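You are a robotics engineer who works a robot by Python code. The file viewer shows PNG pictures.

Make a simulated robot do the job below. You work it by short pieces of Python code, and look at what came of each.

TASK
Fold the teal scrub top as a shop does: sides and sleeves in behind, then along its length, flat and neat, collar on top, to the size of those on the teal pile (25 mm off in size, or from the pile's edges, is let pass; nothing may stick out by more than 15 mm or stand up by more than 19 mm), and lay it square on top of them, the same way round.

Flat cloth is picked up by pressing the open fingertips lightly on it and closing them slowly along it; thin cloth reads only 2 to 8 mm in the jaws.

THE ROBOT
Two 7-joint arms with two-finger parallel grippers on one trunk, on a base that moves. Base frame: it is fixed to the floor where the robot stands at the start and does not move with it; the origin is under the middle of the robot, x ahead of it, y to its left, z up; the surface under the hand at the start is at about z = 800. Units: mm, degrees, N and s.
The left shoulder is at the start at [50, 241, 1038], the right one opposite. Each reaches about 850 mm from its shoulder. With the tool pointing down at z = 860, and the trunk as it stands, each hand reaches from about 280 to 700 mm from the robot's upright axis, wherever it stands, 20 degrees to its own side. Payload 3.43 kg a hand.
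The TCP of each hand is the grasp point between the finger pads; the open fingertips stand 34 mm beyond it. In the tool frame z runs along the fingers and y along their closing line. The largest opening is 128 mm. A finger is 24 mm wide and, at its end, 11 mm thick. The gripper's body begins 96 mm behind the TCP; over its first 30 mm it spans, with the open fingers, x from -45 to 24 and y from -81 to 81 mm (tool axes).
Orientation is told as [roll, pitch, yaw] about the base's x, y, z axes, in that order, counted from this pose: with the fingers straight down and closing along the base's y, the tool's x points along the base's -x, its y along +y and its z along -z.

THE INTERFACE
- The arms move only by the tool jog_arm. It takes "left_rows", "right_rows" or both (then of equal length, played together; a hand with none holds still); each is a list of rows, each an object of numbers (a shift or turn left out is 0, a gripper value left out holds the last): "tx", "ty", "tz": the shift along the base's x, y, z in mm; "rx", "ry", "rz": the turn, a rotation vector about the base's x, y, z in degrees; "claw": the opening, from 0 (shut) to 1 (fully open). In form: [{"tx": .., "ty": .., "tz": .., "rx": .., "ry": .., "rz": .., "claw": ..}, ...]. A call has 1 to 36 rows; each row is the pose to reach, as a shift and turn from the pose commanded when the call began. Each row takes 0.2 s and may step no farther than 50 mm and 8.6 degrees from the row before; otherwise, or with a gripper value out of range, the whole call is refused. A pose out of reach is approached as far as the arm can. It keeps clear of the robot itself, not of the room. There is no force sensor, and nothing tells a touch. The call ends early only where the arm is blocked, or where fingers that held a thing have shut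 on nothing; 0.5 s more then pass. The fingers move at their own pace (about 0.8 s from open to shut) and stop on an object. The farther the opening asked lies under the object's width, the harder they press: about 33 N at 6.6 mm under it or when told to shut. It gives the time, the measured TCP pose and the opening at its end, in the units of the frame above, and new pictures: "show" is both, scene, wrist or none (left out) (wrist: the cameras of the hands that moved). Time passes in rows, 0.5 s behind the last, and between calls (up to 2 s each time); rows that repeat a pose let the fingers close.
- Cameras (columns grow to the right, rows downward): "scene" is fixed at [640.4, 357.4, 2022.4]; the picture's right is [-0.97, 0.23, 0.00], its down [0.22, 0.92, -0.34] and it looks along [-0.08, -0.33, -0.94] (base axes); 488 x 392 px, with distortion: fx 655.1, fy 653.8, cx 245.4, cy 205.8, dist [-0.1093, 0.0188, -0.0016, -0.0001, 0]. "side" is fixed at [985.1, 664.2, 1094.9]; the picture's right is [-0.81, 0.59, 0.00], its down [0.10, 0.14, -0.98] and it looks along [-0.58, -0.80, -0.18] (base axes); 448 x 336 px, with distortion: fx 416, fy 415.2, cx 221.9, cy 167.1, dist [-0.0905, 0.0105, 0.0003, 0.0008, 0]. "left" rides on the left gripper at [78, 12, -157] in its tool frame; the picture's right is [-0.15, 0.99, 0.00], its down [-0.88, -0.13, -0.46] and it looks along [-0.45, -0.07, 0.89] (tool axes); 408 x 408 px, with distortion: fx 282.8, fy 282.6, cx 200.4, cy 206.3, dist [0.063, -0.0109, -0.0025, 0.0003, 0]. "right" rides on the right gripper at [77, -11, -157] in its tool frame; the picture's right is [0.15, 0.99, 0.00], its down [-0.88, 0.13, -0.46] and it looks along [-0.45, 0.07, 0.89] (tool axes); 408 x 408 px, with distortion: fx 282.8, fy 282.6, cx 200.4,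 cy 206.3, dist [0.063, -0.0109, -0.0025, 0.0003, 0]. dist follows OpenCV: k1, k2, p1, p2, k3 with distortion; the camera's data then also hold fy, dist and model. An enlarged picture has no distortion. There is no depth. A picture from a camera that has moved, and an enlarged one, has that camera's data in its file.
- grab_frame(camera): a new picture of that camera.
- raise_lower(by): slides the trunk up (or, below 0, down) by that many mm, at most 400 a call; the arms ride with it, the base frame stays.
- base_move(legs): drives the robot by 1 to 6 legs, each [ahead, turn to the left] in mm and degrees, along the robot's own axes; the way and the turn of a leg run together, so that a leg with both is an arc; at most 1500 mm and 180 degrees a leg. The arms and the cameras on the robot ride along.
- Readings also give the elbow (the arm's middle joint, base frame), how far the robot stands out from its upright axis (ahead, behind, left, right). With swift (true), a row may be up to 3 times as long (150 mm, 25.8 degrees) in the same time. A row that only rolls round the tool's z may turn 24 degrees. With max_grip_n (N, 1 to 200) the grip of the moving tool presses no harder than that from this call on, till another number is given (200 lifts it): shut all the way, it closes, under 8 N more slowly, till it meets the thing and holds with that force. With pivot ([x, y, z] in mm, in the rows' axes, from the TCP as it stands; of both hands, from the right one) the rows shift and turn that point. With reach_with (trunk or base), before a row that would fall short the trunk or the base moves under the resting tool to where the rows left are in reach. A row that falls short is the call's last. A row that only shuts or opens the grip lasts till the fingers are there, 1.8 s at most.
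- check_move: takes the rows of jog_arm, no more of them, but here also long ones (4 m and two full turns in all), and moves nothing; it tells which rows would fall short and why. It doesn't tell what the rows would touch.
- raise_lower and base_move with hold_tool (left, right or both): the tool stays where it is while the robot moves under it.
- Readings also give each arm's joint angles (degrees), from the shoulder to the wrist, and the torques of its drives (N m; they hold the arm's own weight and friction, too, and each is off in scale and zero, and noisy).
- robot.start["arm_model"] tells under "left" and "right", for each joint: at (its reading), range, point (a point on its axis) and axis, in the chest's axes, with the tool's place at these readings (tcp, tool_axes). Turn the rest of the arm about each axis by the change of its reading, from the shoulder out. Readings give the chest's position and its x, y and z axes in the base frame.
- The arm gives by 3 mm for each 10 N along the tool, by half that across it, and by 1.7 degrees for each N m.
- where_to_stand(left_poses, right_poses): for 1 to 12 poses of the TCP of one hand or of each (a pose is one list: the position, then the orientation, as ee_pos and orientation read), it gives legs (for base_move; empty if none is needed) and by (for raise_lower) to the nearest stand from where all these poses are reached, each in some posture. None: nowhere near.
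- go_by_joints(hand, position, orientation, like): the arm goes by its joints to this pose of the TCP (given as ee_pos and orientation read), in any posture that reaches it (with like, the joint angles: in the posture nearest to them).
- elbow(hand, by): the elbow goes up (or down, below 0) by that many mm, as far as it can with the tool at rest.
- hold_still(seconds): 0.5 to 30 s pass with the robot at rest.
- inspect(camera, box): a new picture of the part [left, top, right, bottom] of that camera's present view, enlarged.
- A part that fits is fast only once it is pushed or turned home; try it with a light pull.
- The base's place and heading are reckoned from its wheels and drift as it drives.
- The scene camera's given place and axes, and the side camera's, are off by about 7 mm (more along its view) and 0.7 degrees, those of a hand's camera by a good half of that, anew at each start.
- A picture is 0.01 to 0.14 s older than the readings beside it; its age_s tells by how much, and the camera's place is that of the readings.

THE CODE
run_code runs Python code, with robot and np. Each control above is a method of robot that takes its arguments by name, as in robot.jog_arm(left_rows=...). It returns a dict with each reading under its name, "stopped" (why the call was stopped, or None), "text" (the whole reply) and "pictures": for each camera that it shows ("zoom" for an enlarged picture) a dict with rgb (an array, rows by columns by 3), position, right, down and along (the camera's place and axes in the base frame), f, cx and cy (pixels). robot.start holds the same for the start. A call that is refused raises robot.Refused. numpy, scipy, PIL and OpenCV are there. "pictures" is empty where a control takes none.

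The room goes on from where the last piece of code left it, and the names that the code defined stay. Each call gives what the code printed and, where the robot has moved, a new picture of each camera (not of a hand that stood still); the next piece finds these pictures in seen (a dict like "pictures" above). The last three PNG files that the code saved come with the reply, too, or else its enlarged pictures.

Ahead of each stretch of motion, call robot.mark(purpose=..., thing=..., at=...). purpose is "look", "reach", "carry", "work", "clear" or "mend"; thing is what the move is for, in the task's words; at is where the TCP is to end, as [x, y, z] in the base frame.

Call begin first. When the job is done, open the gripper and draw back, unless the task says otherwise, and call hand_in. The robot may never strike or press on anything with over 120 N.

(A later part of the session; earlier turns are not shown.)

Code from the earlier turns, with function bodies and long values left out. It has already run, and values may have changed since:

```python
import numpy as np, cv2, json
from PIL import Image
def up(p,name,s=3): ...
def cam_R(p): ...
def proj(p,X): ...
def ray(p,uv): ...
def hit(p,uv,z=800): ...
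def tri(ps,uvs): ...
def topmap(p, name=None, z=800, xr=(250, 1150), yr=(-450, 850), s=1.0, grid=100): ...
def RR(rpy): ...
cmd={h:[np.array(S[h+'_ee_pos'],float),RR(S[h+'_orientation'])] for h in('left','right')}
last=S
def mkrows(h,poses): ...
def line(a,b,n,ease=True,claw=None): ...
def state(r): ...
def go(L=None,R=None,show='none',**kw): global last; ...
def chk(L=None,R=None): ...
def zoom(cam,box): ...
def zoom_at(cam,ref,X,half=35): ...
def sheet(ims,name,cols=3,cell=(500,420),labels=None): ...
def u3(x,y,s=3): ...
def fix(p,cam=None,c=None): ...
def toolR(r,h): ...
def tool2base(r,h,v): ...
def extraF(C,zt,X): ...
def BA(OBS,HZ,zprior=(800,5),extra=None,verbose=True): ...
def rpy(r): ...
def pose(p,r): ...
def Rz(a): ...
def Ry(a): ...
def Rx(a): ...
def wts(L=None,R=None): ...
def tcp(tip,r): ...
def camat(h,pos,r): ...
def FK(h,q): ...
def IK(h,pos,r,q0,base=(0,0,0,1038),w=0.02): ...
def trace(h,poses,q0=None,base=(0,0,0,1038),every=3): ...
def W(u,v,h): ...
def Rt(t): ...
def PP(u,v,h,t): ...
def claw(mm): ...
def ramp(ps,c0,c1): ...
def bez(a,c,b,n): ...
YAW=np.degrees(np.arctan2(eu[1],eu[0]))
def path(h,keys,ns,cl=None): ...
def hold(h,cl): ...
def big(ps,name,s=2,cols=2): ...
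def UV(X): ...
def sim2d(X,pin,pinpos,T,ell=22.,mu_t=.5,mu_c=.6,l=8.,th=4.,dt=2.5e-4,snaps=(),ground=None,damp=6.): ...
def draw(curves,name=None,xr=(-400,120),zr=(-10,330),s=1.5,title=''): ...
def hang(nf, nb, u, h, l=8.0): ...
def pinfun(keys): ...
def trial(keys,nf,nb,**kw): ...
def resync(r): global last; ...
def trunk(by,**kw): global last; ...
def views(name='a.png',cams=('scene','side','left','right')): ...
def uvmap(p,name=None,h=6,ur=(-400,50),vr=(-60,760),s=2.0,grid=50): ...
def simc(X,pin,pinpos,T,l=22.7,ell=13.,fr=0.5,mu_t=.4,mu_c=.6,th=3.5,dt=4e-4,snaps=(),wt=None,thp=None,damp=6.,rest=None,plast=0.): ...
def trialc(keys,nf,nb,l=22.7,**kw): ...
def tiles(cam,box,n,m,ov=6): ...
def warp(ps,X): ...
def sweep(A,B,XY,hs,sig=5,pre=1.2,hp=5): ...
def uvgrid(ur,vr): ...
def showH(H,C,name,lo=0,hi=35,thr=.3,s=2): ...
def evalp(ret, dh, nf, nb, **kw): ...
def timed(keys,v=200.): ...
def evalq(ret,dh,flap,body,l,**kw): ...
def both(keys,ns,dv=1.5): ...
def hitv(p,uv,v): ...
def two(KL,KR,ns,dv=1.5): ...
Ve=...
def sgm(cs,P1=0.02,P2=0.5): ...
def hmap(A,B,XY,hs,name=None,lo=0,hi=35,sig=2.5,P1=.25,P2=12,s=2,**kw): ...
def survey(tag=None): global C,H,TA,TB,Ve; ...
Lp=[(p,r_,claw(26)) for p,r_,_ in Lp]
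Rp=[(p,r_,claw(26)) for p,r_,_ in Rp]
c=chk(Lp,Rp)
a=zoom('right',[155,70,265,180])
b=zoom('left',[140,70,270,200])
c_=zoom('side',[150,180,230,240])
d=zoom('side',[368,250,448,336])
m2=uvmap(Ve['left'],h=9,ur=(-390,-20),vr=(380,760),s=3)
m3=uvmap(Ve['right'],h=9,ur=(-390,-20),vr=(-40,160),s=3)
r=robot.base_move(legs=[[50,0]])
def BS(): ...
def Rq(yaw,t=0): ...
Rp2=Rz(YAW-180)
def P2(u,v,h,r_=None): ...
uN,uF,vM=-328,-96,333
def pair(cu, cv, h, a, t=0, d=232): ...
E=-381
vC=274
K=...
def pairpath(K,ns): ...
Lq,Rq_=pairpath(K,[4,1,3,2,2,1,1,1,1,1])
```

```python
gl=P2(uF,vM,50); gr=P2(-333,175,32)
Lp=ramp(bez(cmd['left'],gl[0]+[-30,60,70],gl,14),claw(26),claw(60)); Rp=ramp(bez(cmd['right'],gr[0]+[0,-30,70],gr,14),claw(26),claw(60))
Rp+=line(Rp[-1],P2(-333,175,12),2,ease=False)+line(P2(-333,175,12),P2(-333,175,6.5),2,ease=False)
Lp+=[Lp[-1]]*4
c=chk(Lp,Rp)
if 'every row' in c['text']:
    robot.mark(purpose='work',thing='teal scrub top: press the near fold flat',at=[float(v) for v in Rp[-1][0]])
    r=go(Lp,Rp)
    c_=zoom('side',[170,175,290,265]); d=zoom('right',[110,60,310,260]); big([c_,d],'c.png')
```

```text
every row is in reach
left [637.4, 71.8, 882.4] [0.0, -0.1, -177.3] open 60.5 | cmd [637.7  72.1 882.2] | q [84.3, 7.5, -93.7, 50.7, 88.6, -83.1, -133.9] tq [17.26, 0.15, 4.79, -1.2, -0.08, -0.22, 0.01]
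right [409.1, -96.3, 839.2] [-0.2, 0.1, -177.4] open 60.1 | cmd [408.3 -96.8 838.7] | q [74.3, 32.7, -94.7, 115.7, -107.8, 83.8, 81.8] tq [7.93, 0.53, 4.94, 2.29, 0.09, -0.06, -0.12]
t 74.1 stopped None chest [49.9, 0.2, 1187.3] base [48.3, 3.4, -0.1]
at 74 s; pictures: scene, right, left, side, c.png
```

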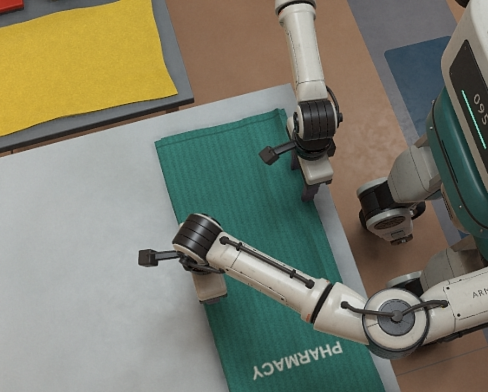

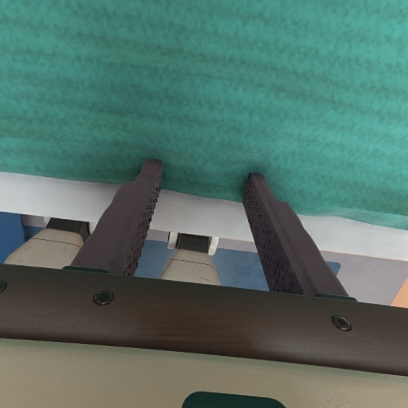

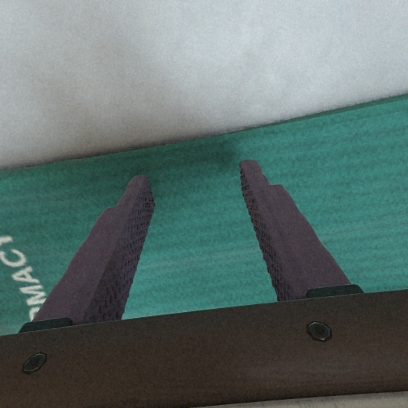

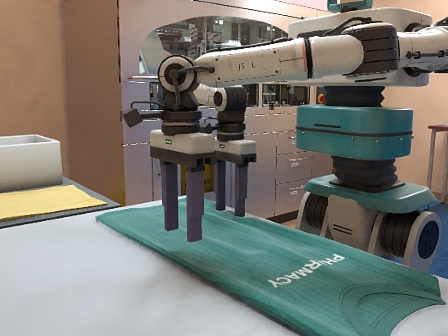

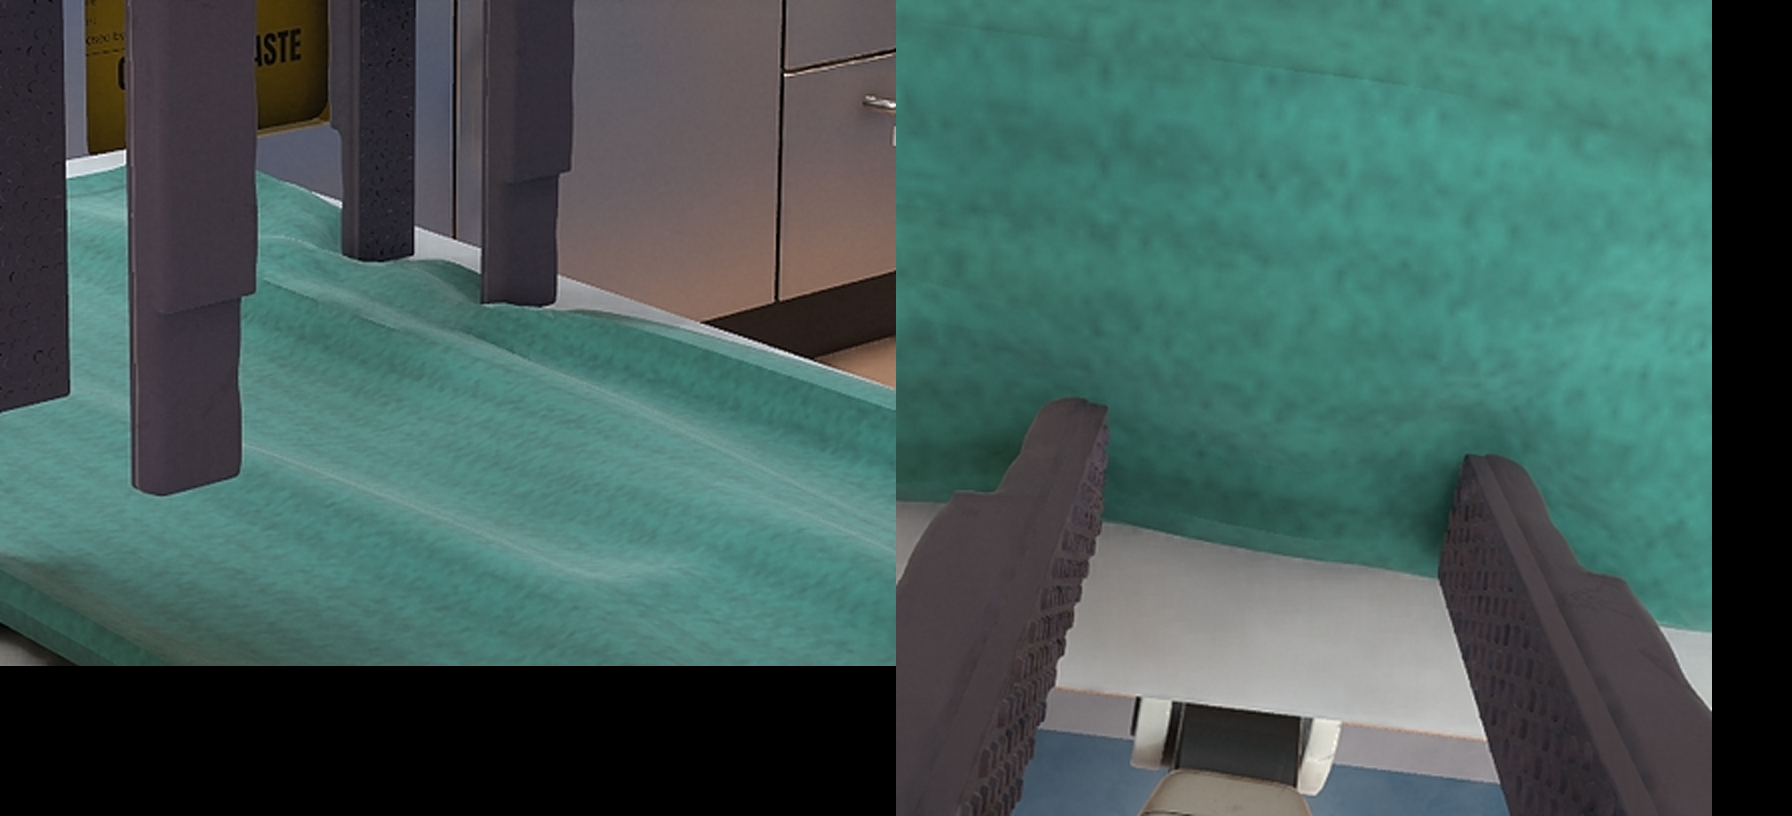

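```python
gr=P2(uN,vM,50)
Rp=line(cmd['right'],P2(-333,180,35),2,ease=False); Rp+=bez(Rp[-1],P2(-331,230,65)[0],gr,5)
robot.mark(purpose='reach',thing='teal scrub top, middle of its length',at=[float(v) for v in P2(uN,vM,6)[0]])
r=go(R=Rp)
Ve=views('v.png')
c_=zoom('side',[160,175,280,265]); big([c_],'c.png',cols=1)
m2=uvmap(Ve['left'],h=9,ur=(-200,-20),vr=(180,480),s=3); m3=uvmap(Ve['right'],h=12,ur=(-390,-210),vr=(130,480),s=3); Image.fromarray(np.hstack([m2,m3])).save('b.png')
```

```text
left [637.7, 71.6, 882.2] [0.0, -0.1, -177.3] open 60.5 | cmd [637.7  72.1 882.2] | q [84.7, 7.4, -94.9, 50.5, 89.6, -82.5, -134.0] tq [17.08, 0.13, 4.73, -1.14, -0.08, -0.16, 0.0]
right [406.5, 61.5, 882.1] [0.1, -0.1, -177.3] open 60.1 | cmd [406.   61.3 882.2] | q [78.7, 3.3, -91.5, 96.3, -101.3, 89.2, 90.6] tq [8.81, -0.83, 5.9, 1.95, -0.21, -0.23, -0.06]
t 76.2 stopped None chest [50.0, -0.0, 1188.1] base [48.3, 3.4, -0.1]
at 76 s; pictures: scene, right, side, v.png, c.png, b.png
```

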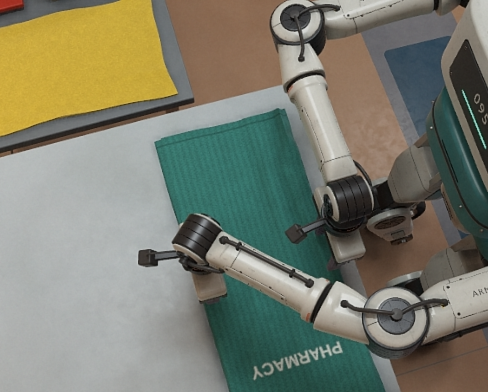

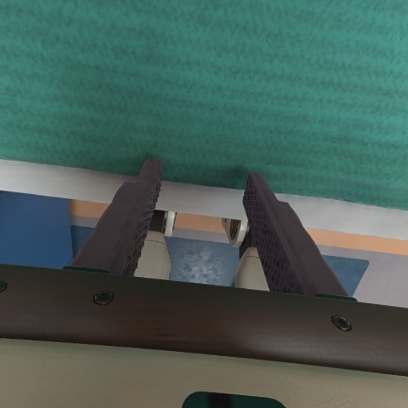

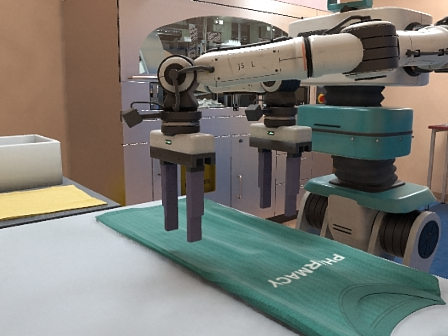

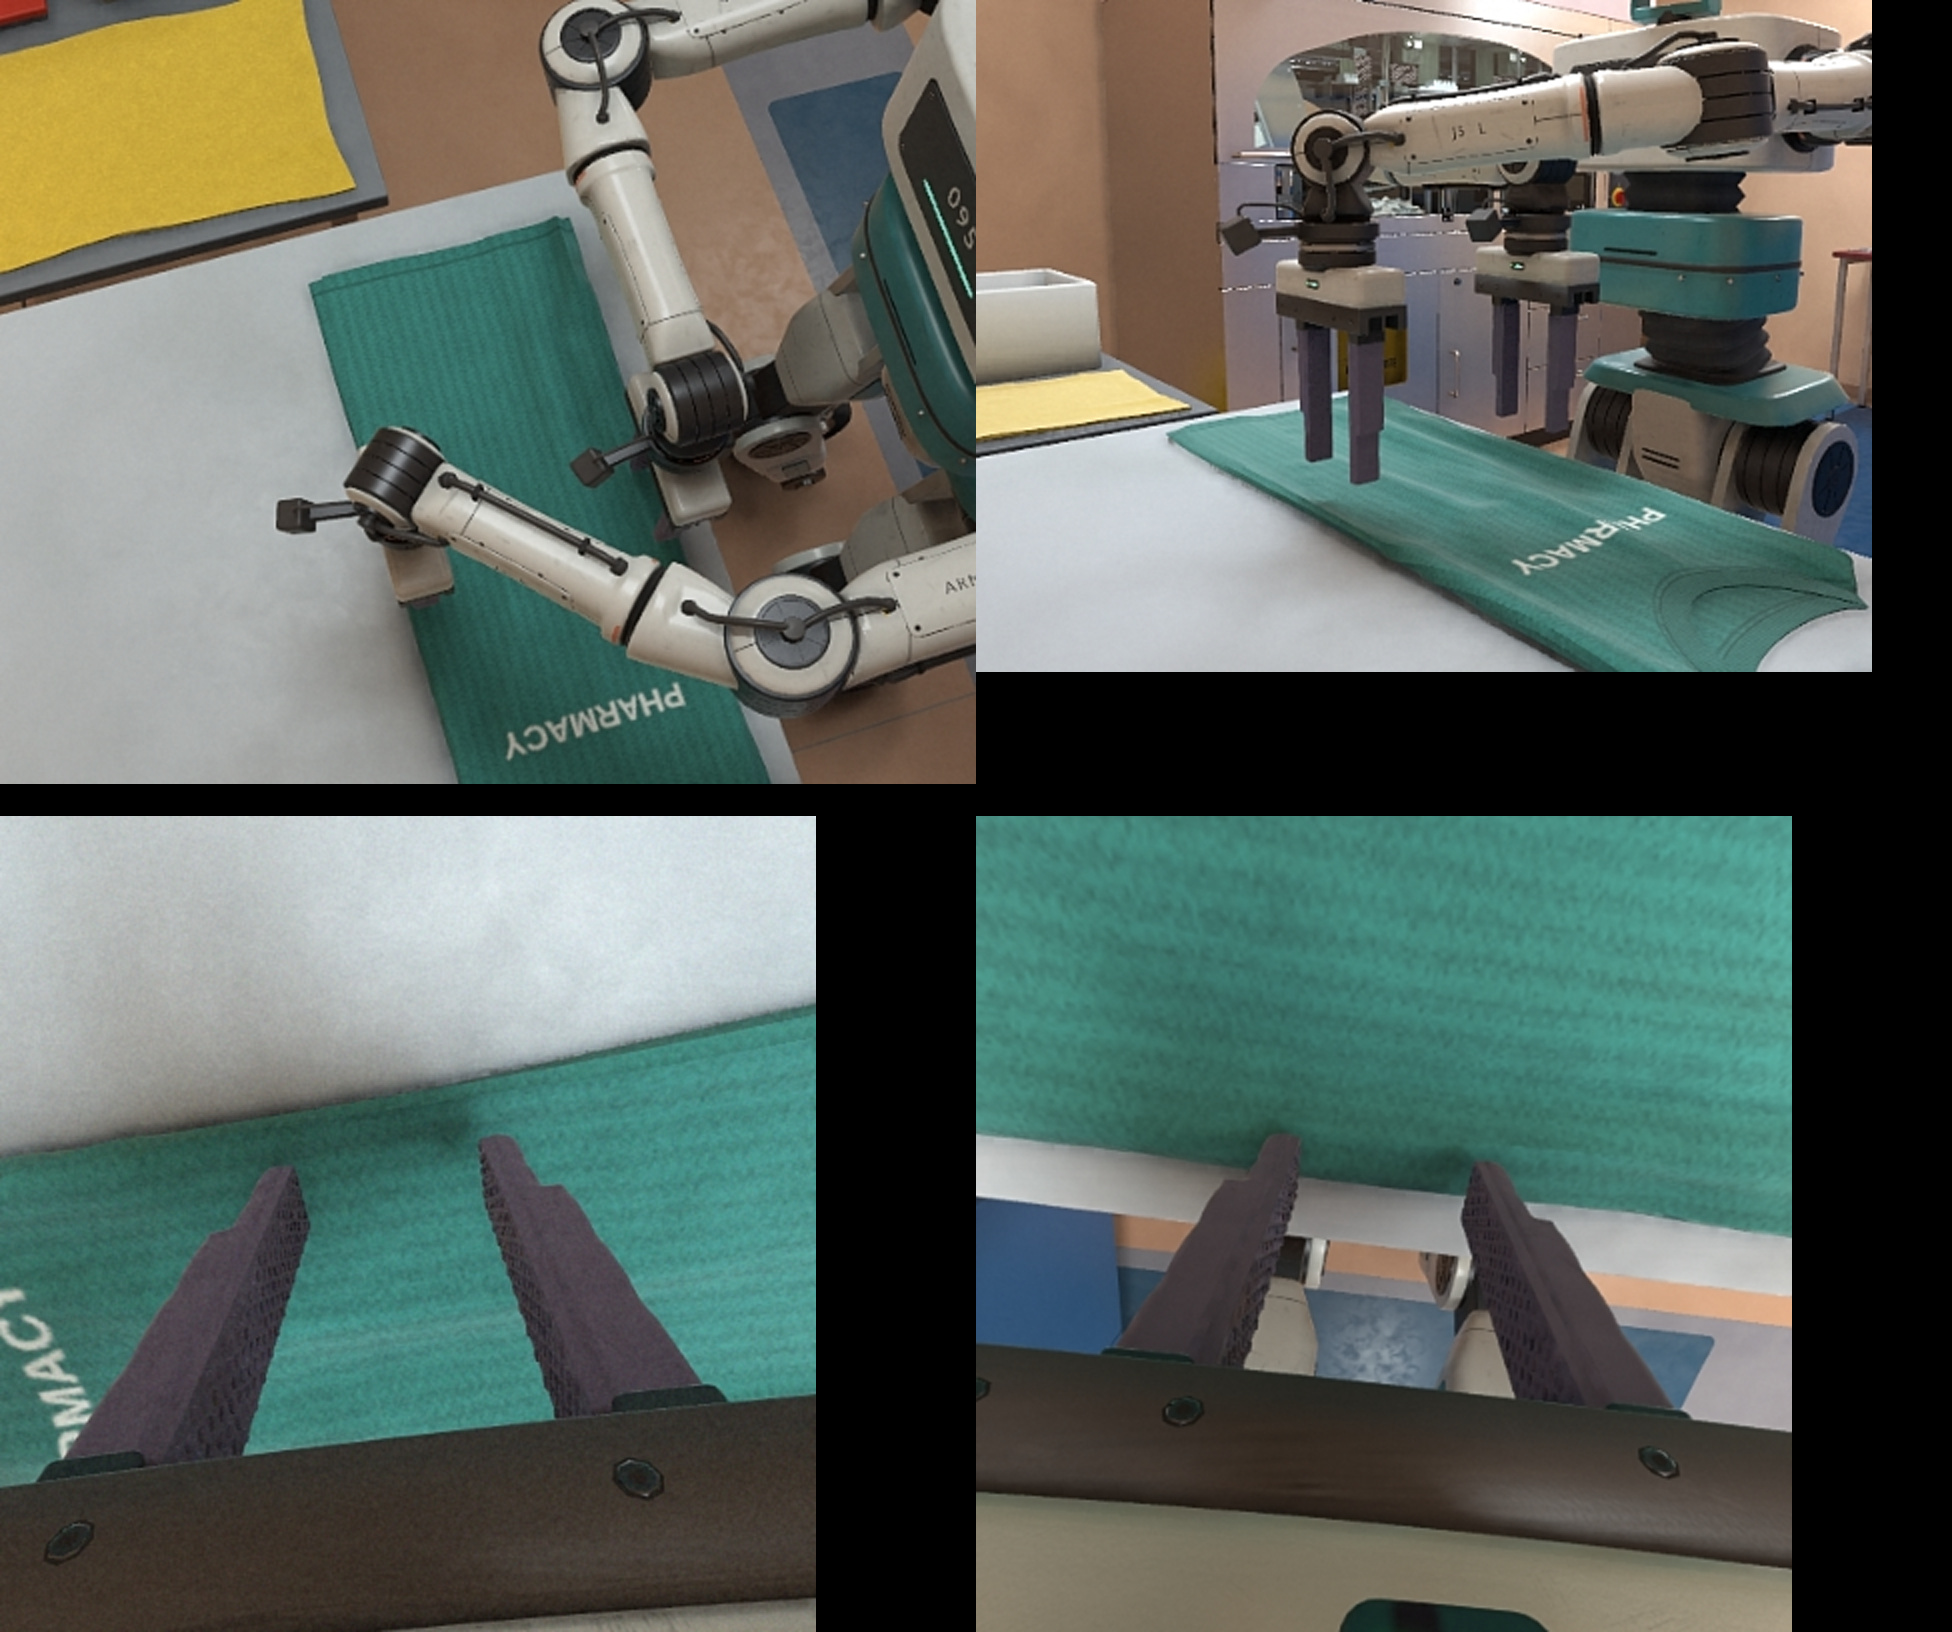

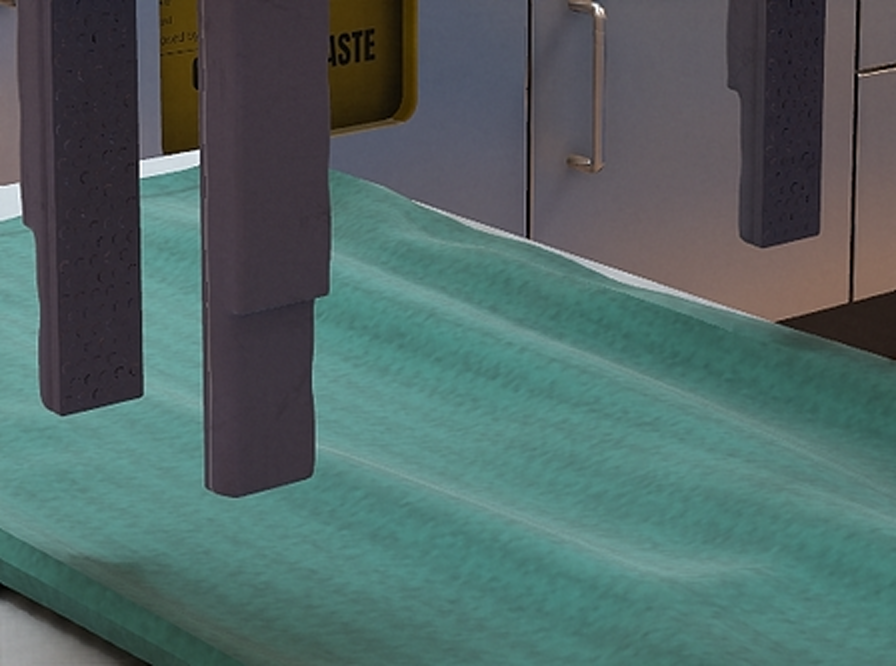

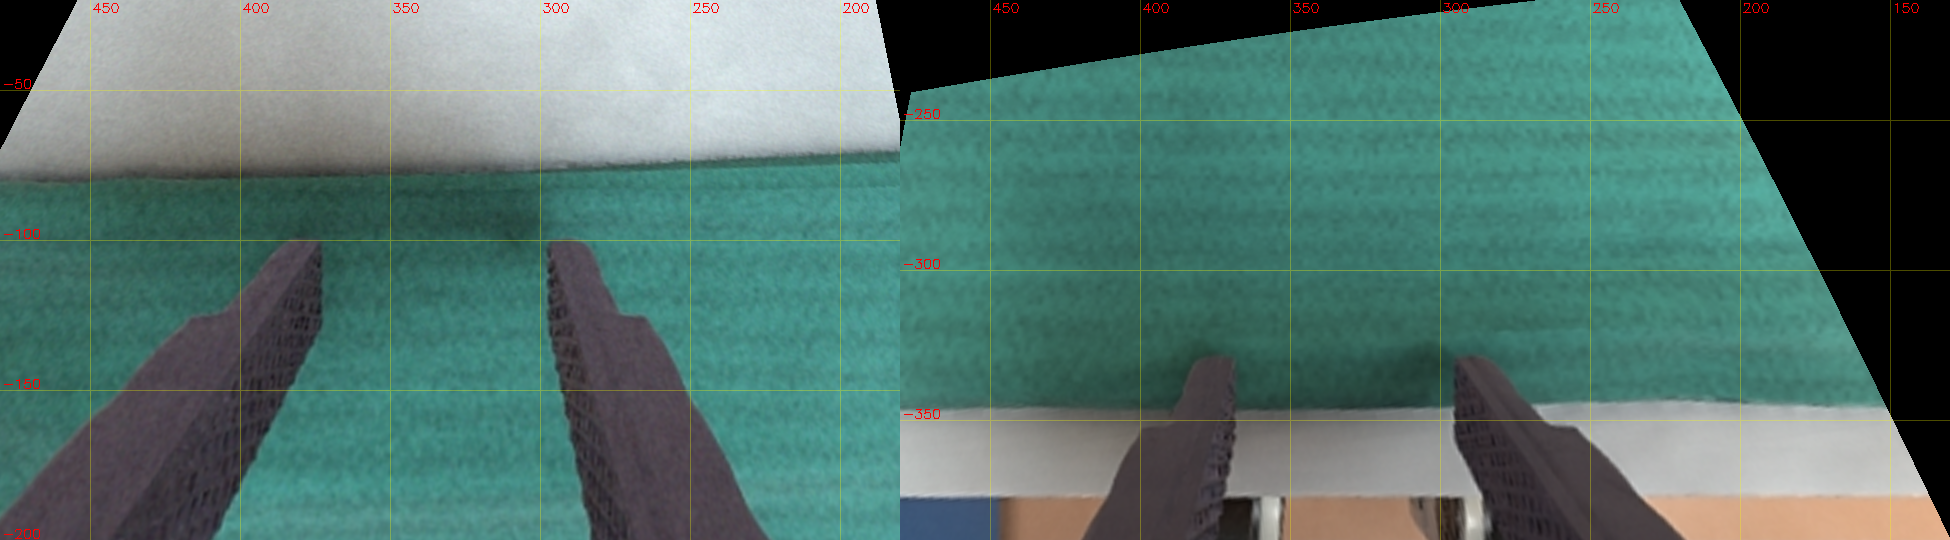

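```python
import inspect as _i
import types
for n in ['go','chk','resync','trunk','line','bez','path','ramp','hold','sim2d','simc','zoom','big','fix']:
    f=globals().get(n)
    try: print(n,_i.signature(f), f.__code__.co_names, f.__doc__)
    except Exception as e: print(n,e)
survey()
V0=views('a.png')
```

```text
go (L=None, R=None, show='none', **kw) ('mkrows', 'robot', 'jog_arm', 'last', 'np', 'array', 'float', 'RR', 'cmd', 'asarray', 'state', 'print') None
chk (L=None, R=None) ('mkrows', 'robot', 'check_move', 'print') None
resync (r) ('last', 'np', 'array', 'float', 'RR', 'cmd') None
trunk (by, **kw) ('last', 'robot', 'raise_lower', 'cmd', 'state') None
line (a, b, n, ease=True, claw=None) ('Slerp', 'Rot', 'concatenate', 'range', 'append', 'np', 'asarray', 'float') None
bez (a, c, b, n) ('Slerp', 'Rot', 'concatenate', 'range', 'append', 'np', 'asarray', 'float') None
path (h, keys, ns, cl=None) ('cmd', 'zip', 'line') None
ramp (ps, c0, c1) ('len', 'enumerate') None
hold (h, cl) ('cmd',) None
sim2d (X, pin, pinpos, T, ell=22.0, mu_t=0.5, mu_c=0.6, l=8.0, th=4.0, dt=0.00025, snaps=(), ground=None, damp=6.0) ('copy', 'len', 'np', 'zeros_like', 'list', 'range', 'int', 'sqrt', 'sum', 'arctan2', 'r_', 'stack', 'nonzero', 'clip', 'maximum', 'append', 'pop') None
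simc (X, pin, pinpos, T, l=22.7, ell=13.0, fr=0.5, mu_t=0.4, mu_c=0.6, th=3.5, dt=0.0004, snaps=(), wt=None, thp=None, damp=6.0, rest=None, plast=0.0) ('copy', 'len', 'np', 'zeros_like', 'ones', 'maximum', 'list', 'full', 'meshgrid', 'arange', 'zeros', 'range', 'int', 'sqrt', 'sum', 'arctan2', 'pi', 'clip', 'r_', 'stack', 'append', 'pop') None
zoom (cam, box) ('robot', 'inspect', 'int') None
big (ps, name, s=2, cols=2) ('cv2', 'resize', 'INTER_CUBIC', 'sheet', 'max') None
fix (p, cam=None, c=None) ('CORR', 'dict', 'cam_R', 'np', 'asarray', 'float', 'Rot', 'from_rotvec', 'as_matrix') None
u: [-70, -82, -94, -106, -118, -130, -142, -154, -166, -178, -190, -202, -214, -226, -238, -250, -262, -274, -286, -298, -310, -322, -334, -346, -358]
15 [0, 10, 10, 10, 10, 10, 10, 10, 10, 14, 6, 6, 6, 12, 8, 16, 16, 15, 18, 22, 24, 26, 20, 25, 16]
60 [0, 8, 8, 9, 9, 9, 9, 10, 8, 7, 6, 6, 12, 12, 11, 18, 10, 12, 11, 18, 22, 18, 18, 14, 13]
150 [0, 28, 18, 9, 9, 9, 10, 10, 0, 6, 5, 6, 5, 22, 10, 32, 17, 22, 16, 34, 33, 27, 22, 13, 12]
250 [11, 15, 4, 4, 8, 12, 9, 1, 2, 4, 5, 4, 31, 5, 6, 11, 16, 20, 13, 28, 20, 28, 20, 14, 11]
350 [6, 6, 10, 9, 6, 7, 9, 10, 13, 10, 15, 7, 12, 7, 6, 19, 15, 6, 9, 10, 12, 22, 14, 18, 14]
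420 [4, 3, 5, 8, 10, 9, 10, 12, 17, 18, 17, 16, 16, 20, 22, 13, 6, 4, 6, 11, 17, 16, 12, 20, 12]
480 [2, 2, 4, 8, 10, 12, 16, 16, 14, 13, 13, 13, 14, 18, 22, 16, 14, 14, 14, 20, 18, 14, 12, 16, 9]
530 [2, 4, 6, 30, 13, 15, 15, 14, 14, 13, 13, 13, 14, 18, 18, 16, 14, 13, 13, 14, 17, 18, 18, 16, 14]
at 76 s; pictures: b.png, c.png, a.png
```

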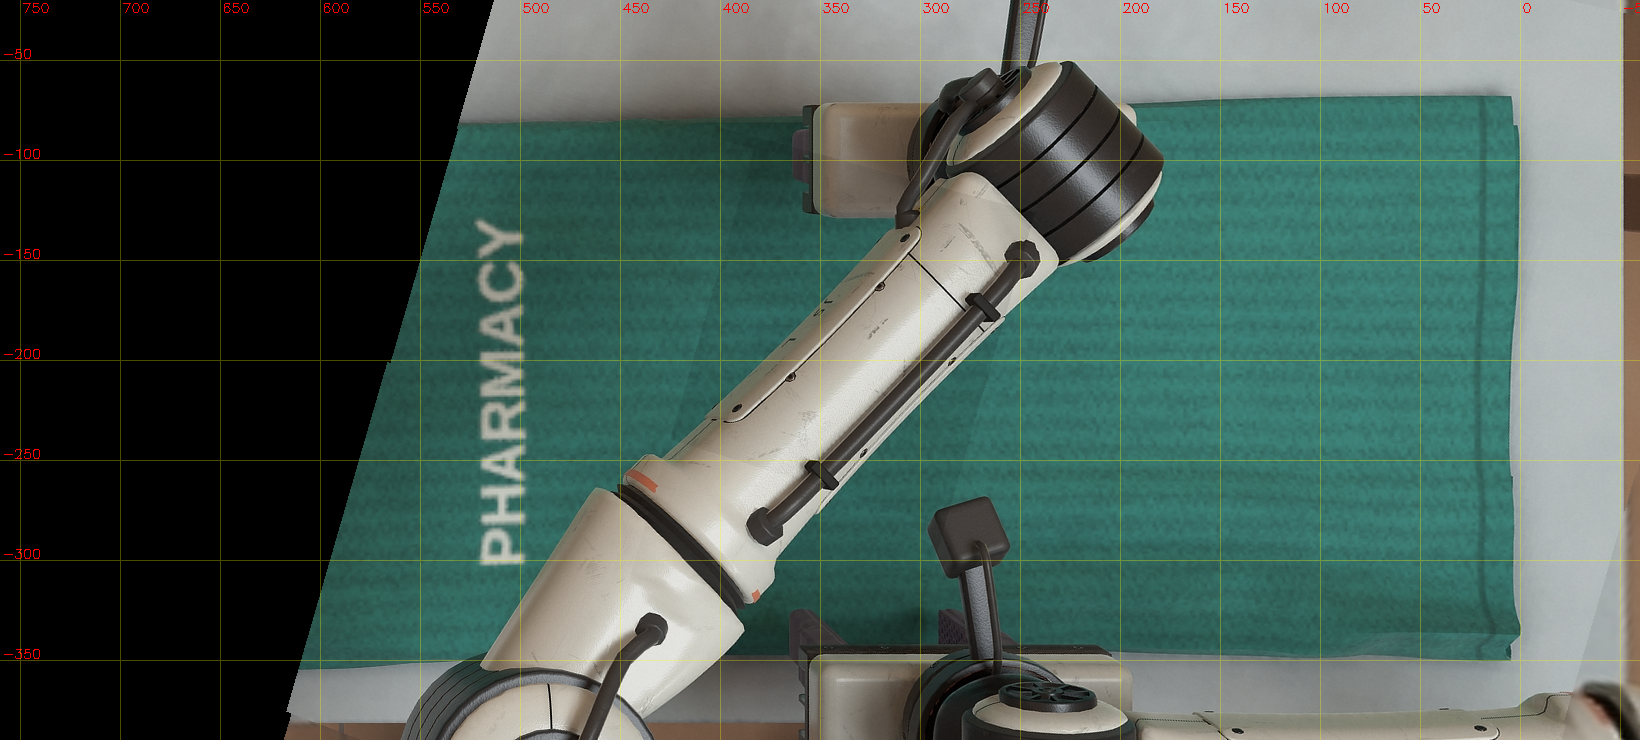

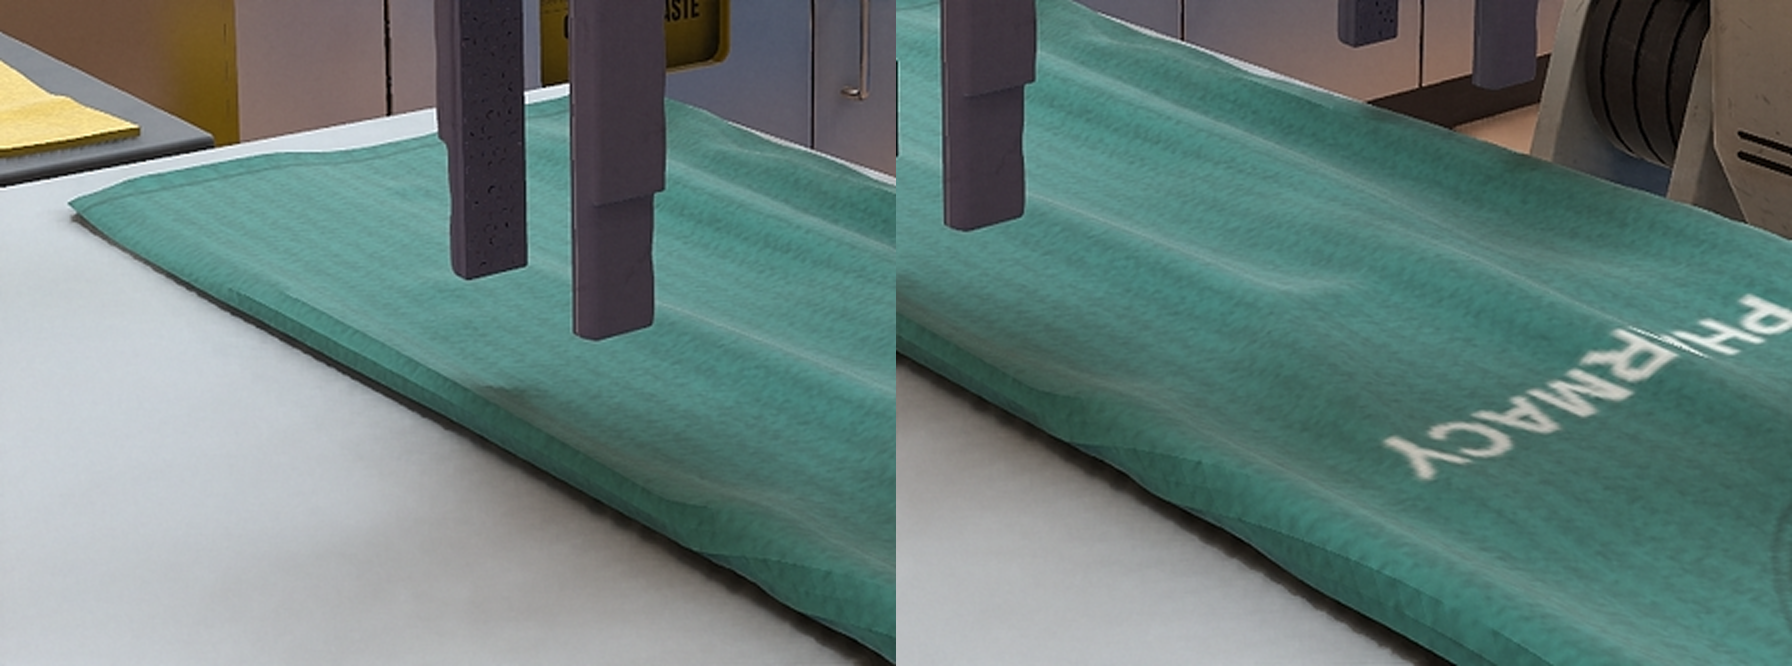

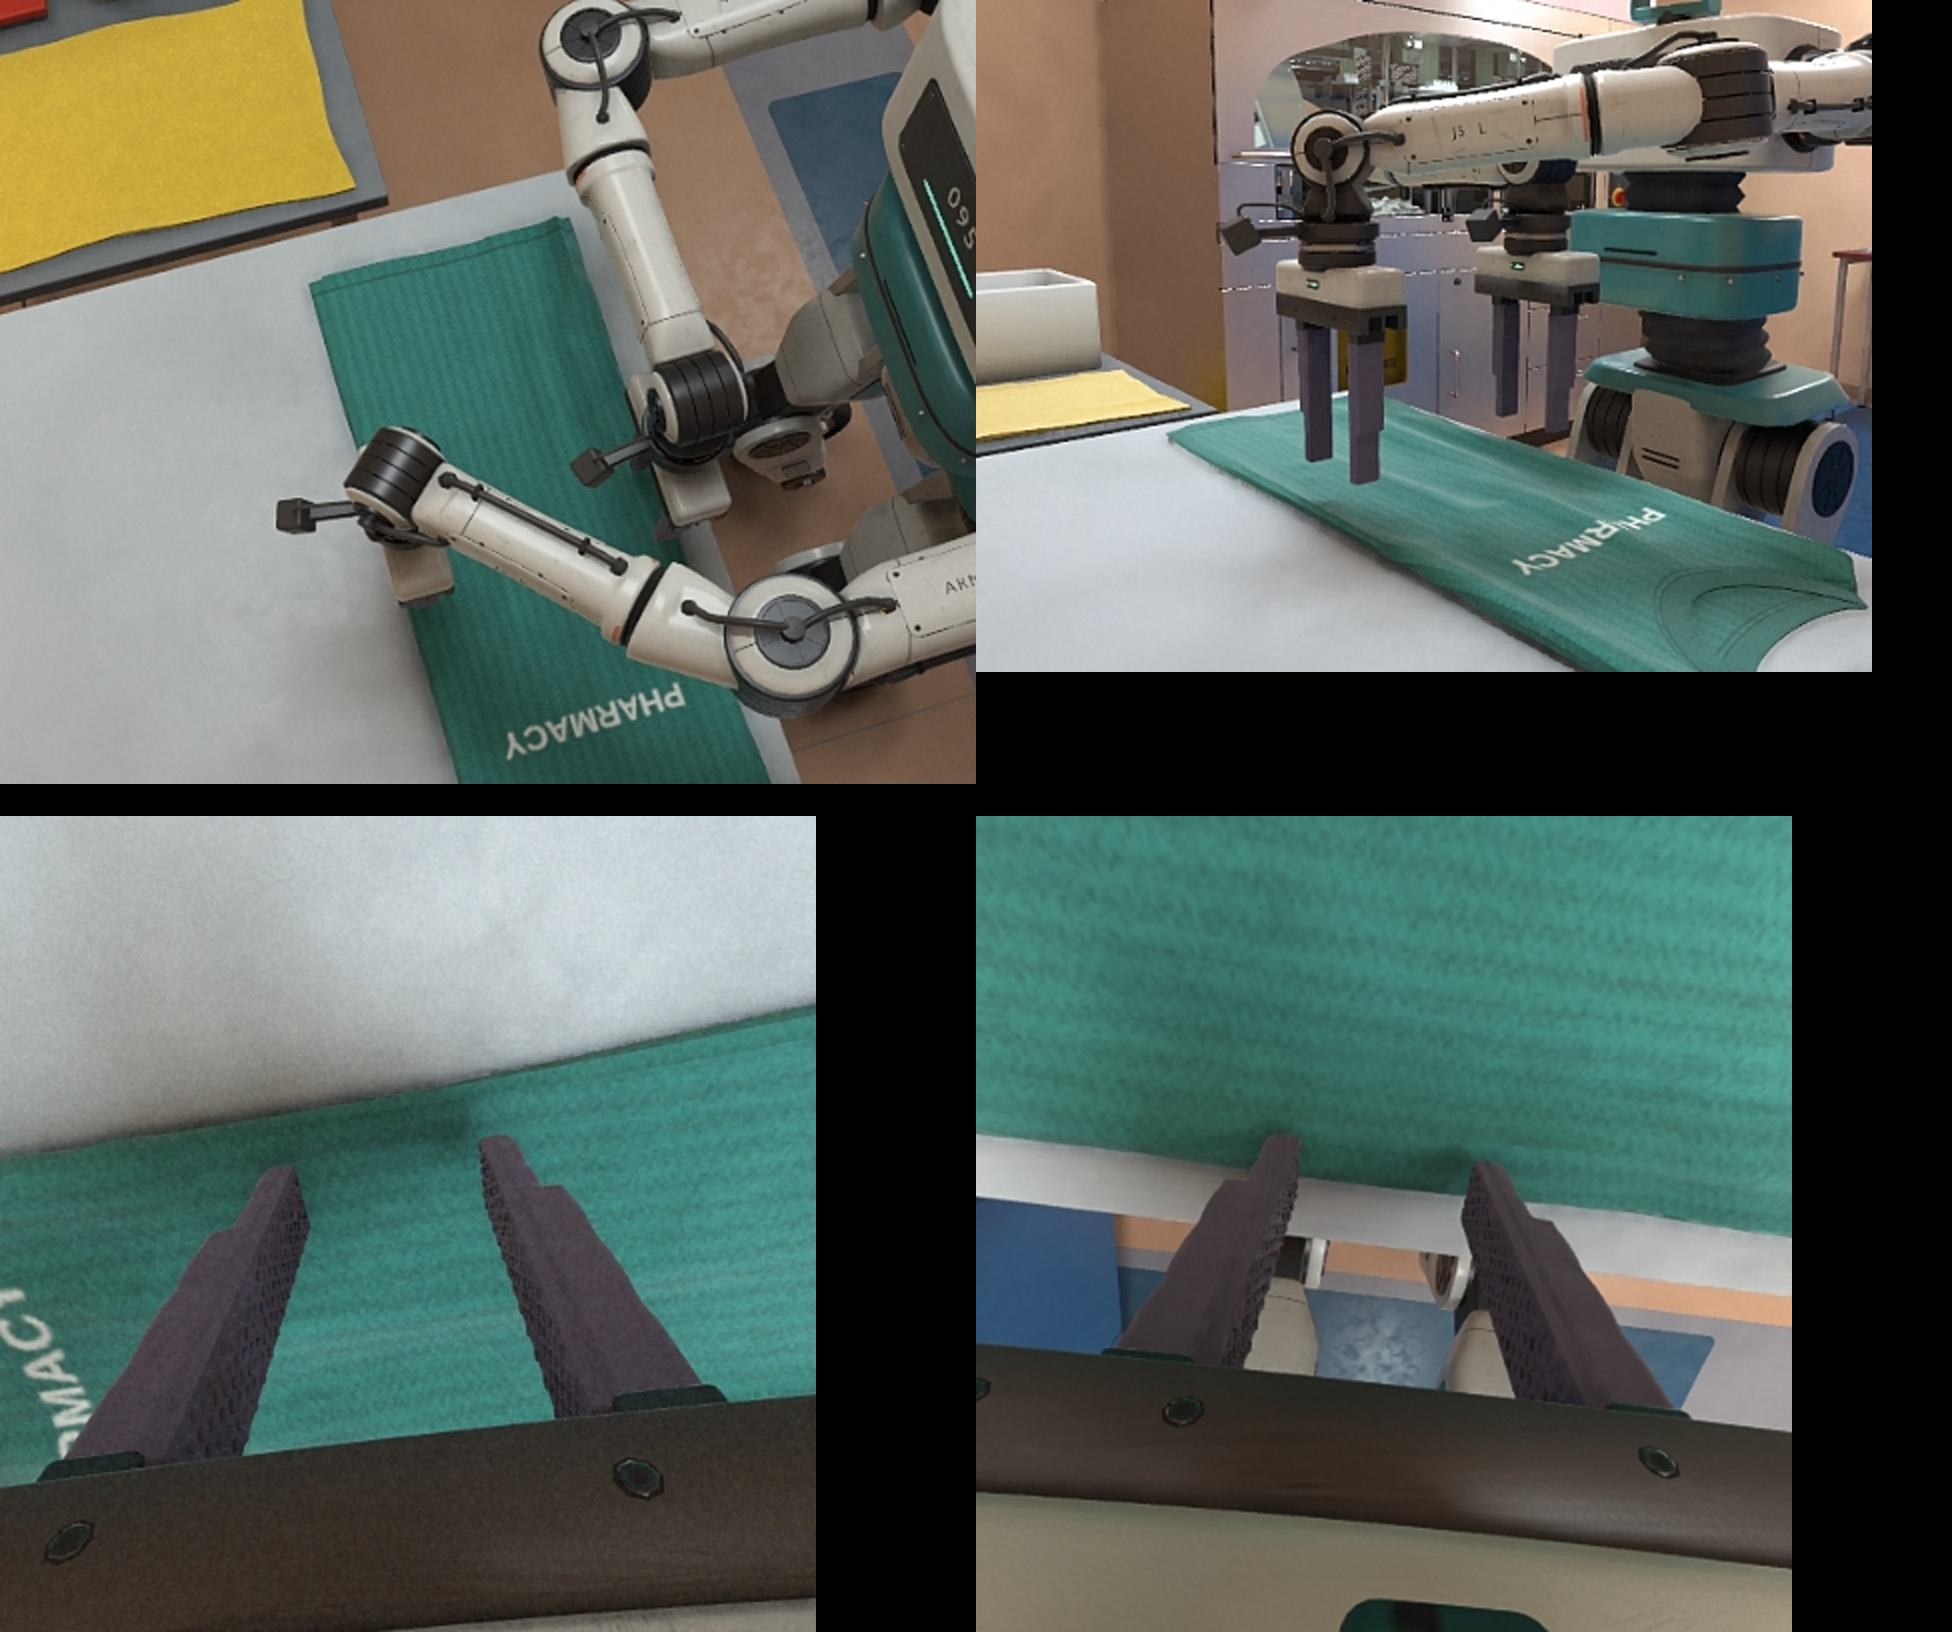

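```python
robot.mark(purpose='reach',thing='teal scrub top, middle of its length',at=[float(x) for x in P2(uF,vM,4.6)[0]])
L=path('left',[P2(uF,vM,4.6)],[5]); R=path('right',[P2(uN,vM,4.6)],[5])
print(L[0],len(L))
r=go(L,R)
```

```text
(array([637.70293128,  72.11197067, 873.07686194]), Rotation.from_matrix(array([[-9.98906484e-01,  4.67529353e-02,  1.03840762e-18],
                            [-4.67529353e-02, -9.98906484e-01, -4.43967789e-17],
                            [-1.03840762e-18, -4.43967789e-17,  1.00000000e+00]])), None) 5
left [637.5, 71.9, 838.8] [0.0, -0.1, -177.3] open 60.1 | cmd [637.7  72.1 836.8] | q [80.2, 5.7, -95.3, 46.6, 87.3, -78.9, -135.7] tq [15.51, -0.19, 3.86, -1.13, -0.22, 0.06, 0.04]
right [405.9, 61.4, 837.9] [0.0, 0.1, -177.3] open 60.1 | cmd [406.   61.3 836.8] | q [74.7, 3.1, -95.4, 94.0, -105.7, 85.0, 89.6] tq [8.18, -1.7, 4.91, 1.93, -0.19, -0.35, -0.04]
t 77.5 stopped None chest [49.2, 0.1, 1188.3] base [48.3, 3.4, -0.1]
at 78 s; pictures: scene, right, left, side
```

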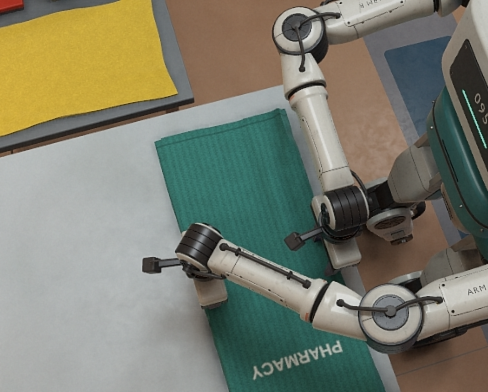

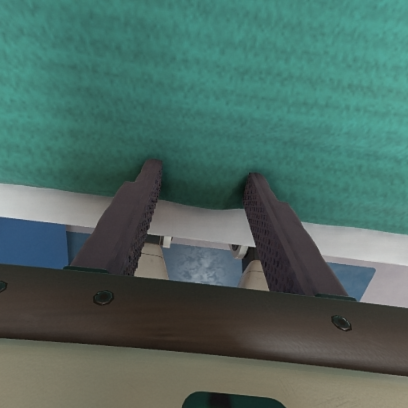

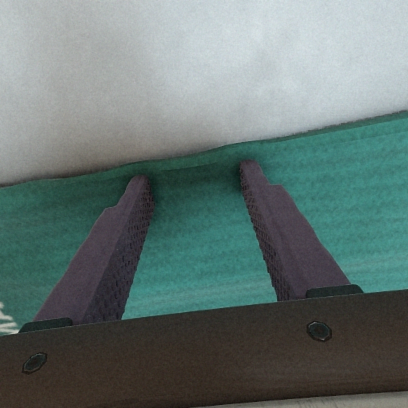

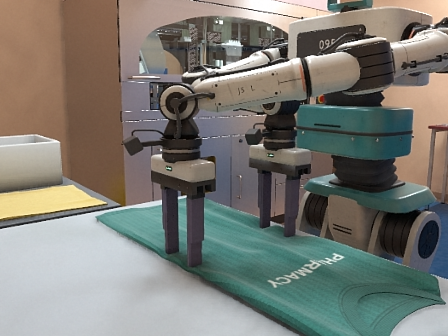

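```python
robot.mark(purpose='work',thing='teal scrub top, pinch it at mid-length',at=[float(x) for x in P2(uF,vM,4.2)[0]])
cl=[claw(x) for x in (52,44,36,28,20,13)]+[0]
L=[(P2(uF,vM,4.2)[0],Rp2,c) for c in cl]; R=[(P2(uN,vM,3.4)[0],Rp2,c) for c in cl]
r=go(L,R)
a=zoom('left',[110,110,300,260]); b=zoom('right',[110,120,300,270]); c_=zoom('side',[140,215,240,290]); d=zoom('side',[225,185,325,260]); big([a,b,c_,d],'c.png',s=1)
```

```text
left [638.5, 71.4, 839.0] [0.1, 0.0, -177.3] open 7.2 | cmd [637.7  72.1 836.4] | q [80.2, 5.5, -95.1, 46.3, 87.1, -78.9, -135.9] tq [14.15, -0.86, 3.73, -1.08, -0.09, -0.04, -0.03]
right [406.1, 61.8, 837.9] [0.1, 0.0, -177.3] open 7.6 | cmd [406.   61.3 835.6] | q [74.8, 2.9, -95.3, 93.7, -105.5, 85.2, 89.5] tq [7.85, -1.92, 4.54, 1.56, 0.02, -0.37, -0.11]
t 86.1 stopped None chest [49.2, -0.0, 1188.1] base [48.3, 3.4, -0.1]
at 86 s; pictures: scene, right, left, side, c.png
```

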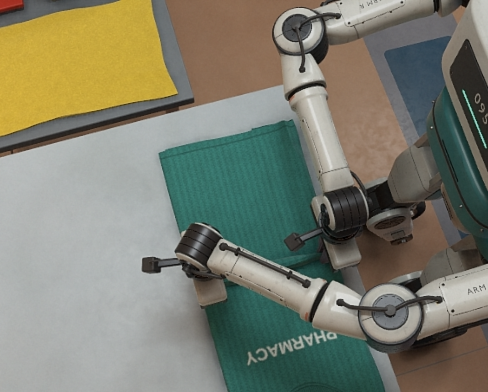

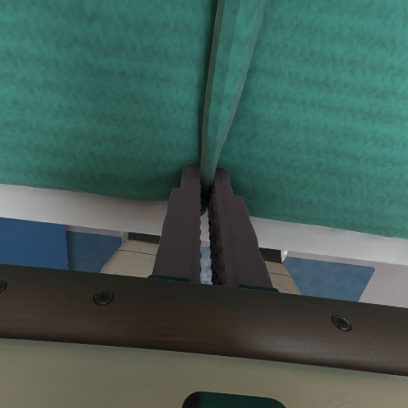

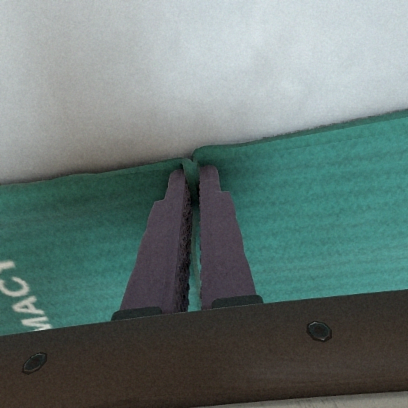

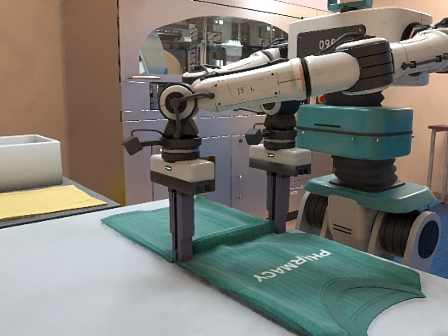

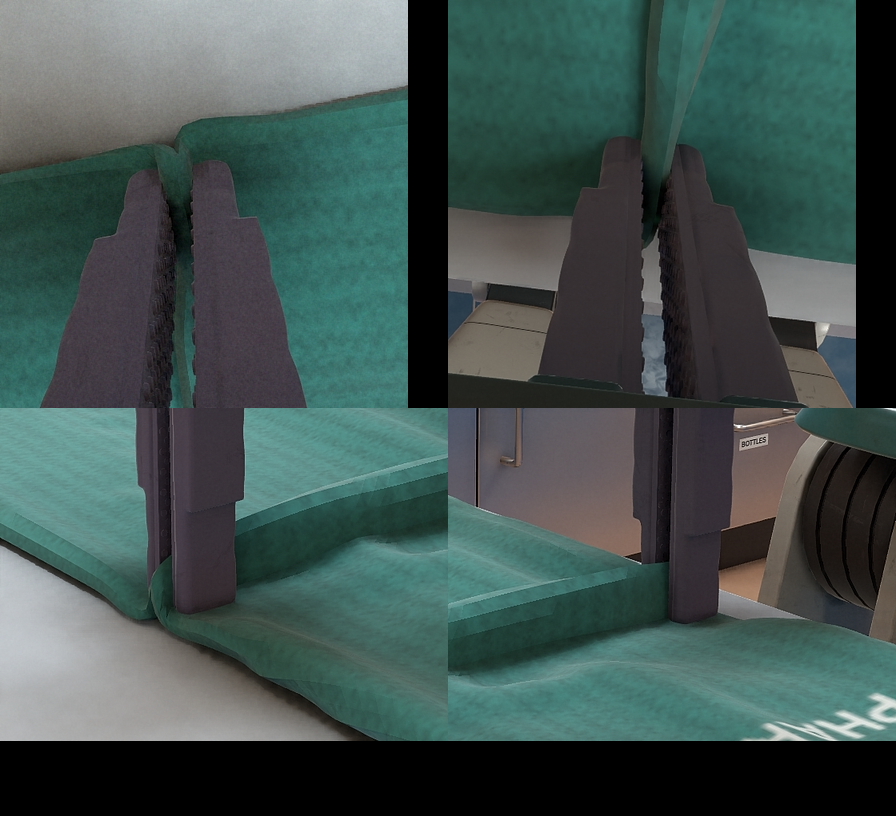

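```python
V1=views('v.png')
TA=tiles('scene',(140,100,390,392),3,4)
uvmap([V1['scene']]+TA,'b.png',h=9,ur=(-390,-20))
c_=zoom('side',[90,185,230,290]); d=zoom('side',[290,230,440,336]); e=zoom('scene',[230,105,310,165]); f=zoom('scene',[150,125,230,185]); big([c_,d,e,f],'c.png')
cu0=(uF+uN)/2; print(cu0,E,vC)
K=[(cu0,vM,60,0),(cu0,vM,270,0),(cu0-35,vM-10,365,20),(E+60,vC+10,375,65),(E-30,vC,370,90)]
L,R=pairpath(K,[3,7,5,7,6]); chk(L,R)
trace('left',L,base=BS());trace('right',R,base=BS())
```

```text
-212.0 -381 274
every row is in reach
l 0 [638.  72. 855.] err 0.0 q [82, 7, -95, 48, 88, -80, -135] elb [ 406.  257. 1142.]
l 3 [638.  72. 922.] err 0.0 q [88, 8, -92, 52, 90, -87, -133] elb [ 409.  266. 1176.]
l 6 [ 638.   72. 1012.] err 0.0 q [96, 8, -89, 51, 94, -95, -134] elb [ 407.  263. 1221.]
l 9 [ 638.   72. 1102.] err 0.0 q [104, 4, -87, 42, 97, -103, -138] elb [ 400.  241. 1266.]
l 12 [ 612.   89. 1159.] err 0.0 q [110, 8, -85, 48, 100, -109, -123] elb [ 390.  265. 1295.]
l 15 [ 575.  103. 1199.] err 0.0 q [114, 14, -83, 58, 104, -113, -103] elb [ 378.  295. 1314.]
l 18 [ 517.  111. 1203.] err 0.0 q [116, 22, -82, 76, 110, -112, -72] elb [ 363.  340. 1319.]
l 21 [ 459.  120. 1207.] err 0.0 q [120, 29, -82, 91, 118, -111, -43] elb [ 343.  373. 1329.]
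l 24 [ 390.  117. 1205.] err 0.0 q [124, 33, -82, 105, 126, -107, -20] elb [ 322.  393. 1342.]
l 27 [ 320.  114. 1202.] err 0.0 q [130, 35, -81, 116, 135, -102, 1] elb [ 298.  404. 1362.]
r 0 [406.  61. 854.] err 0.0 q [76, 3, -94, 95, -104, 87, 90] elb [ 401. -239. 1113.]
r 3 [406.  61. 922.] err 0.0 q [82, 3, -88, 98, -97, 93, 91] elb [ 407. -239. 1147.]
r 6 [ 406.   61. 1012.] err 0.0 q [90, 2, -80, 97, -88, 100, 92] elb [ 410. -234. 1194.]
r 9 [ 406.   61. 1102.] err 0.0 q [99, 0, -72, 91, -80, 108, 91] elb [ 405. -224. 1243.]
r 12 [ 391.   31. 1159.] err 0.0 q [103, 3, -65, 93, -74, 114, 81] elb [ 400. -242. 1268.]
r 15 [ 379.   -5. 1199.] err 0.0 q [110, 10, -65, 95, -65, 114, 66] elb [ 386. -275. 1303.]
r 18 [ 375.  -50. 1203.] err 0.0 q [111, 18, -65, 101, -61, 114, 46] elb [ 376. -319. 1306.]
r 21 [ 371.  -95. 1207.] err 0.0 q [113, 27, -66, 106, -58, 114, 23] elb [ 358. -364. 1309.]
r 24 [ 351. -106. 1205.] err 0.0 q [113, 29, -64, 110, -55, 114, 14] elb [ 354. -375. 1306.]
r 27 [ 331. -117. 1202.] err 0.0 q [113, 31, -62, 115, -52, 114, 5] elb [ 349. -385. 1303.]
at 86 s; pictures: scene, side, v.png, b.png, c.png
```

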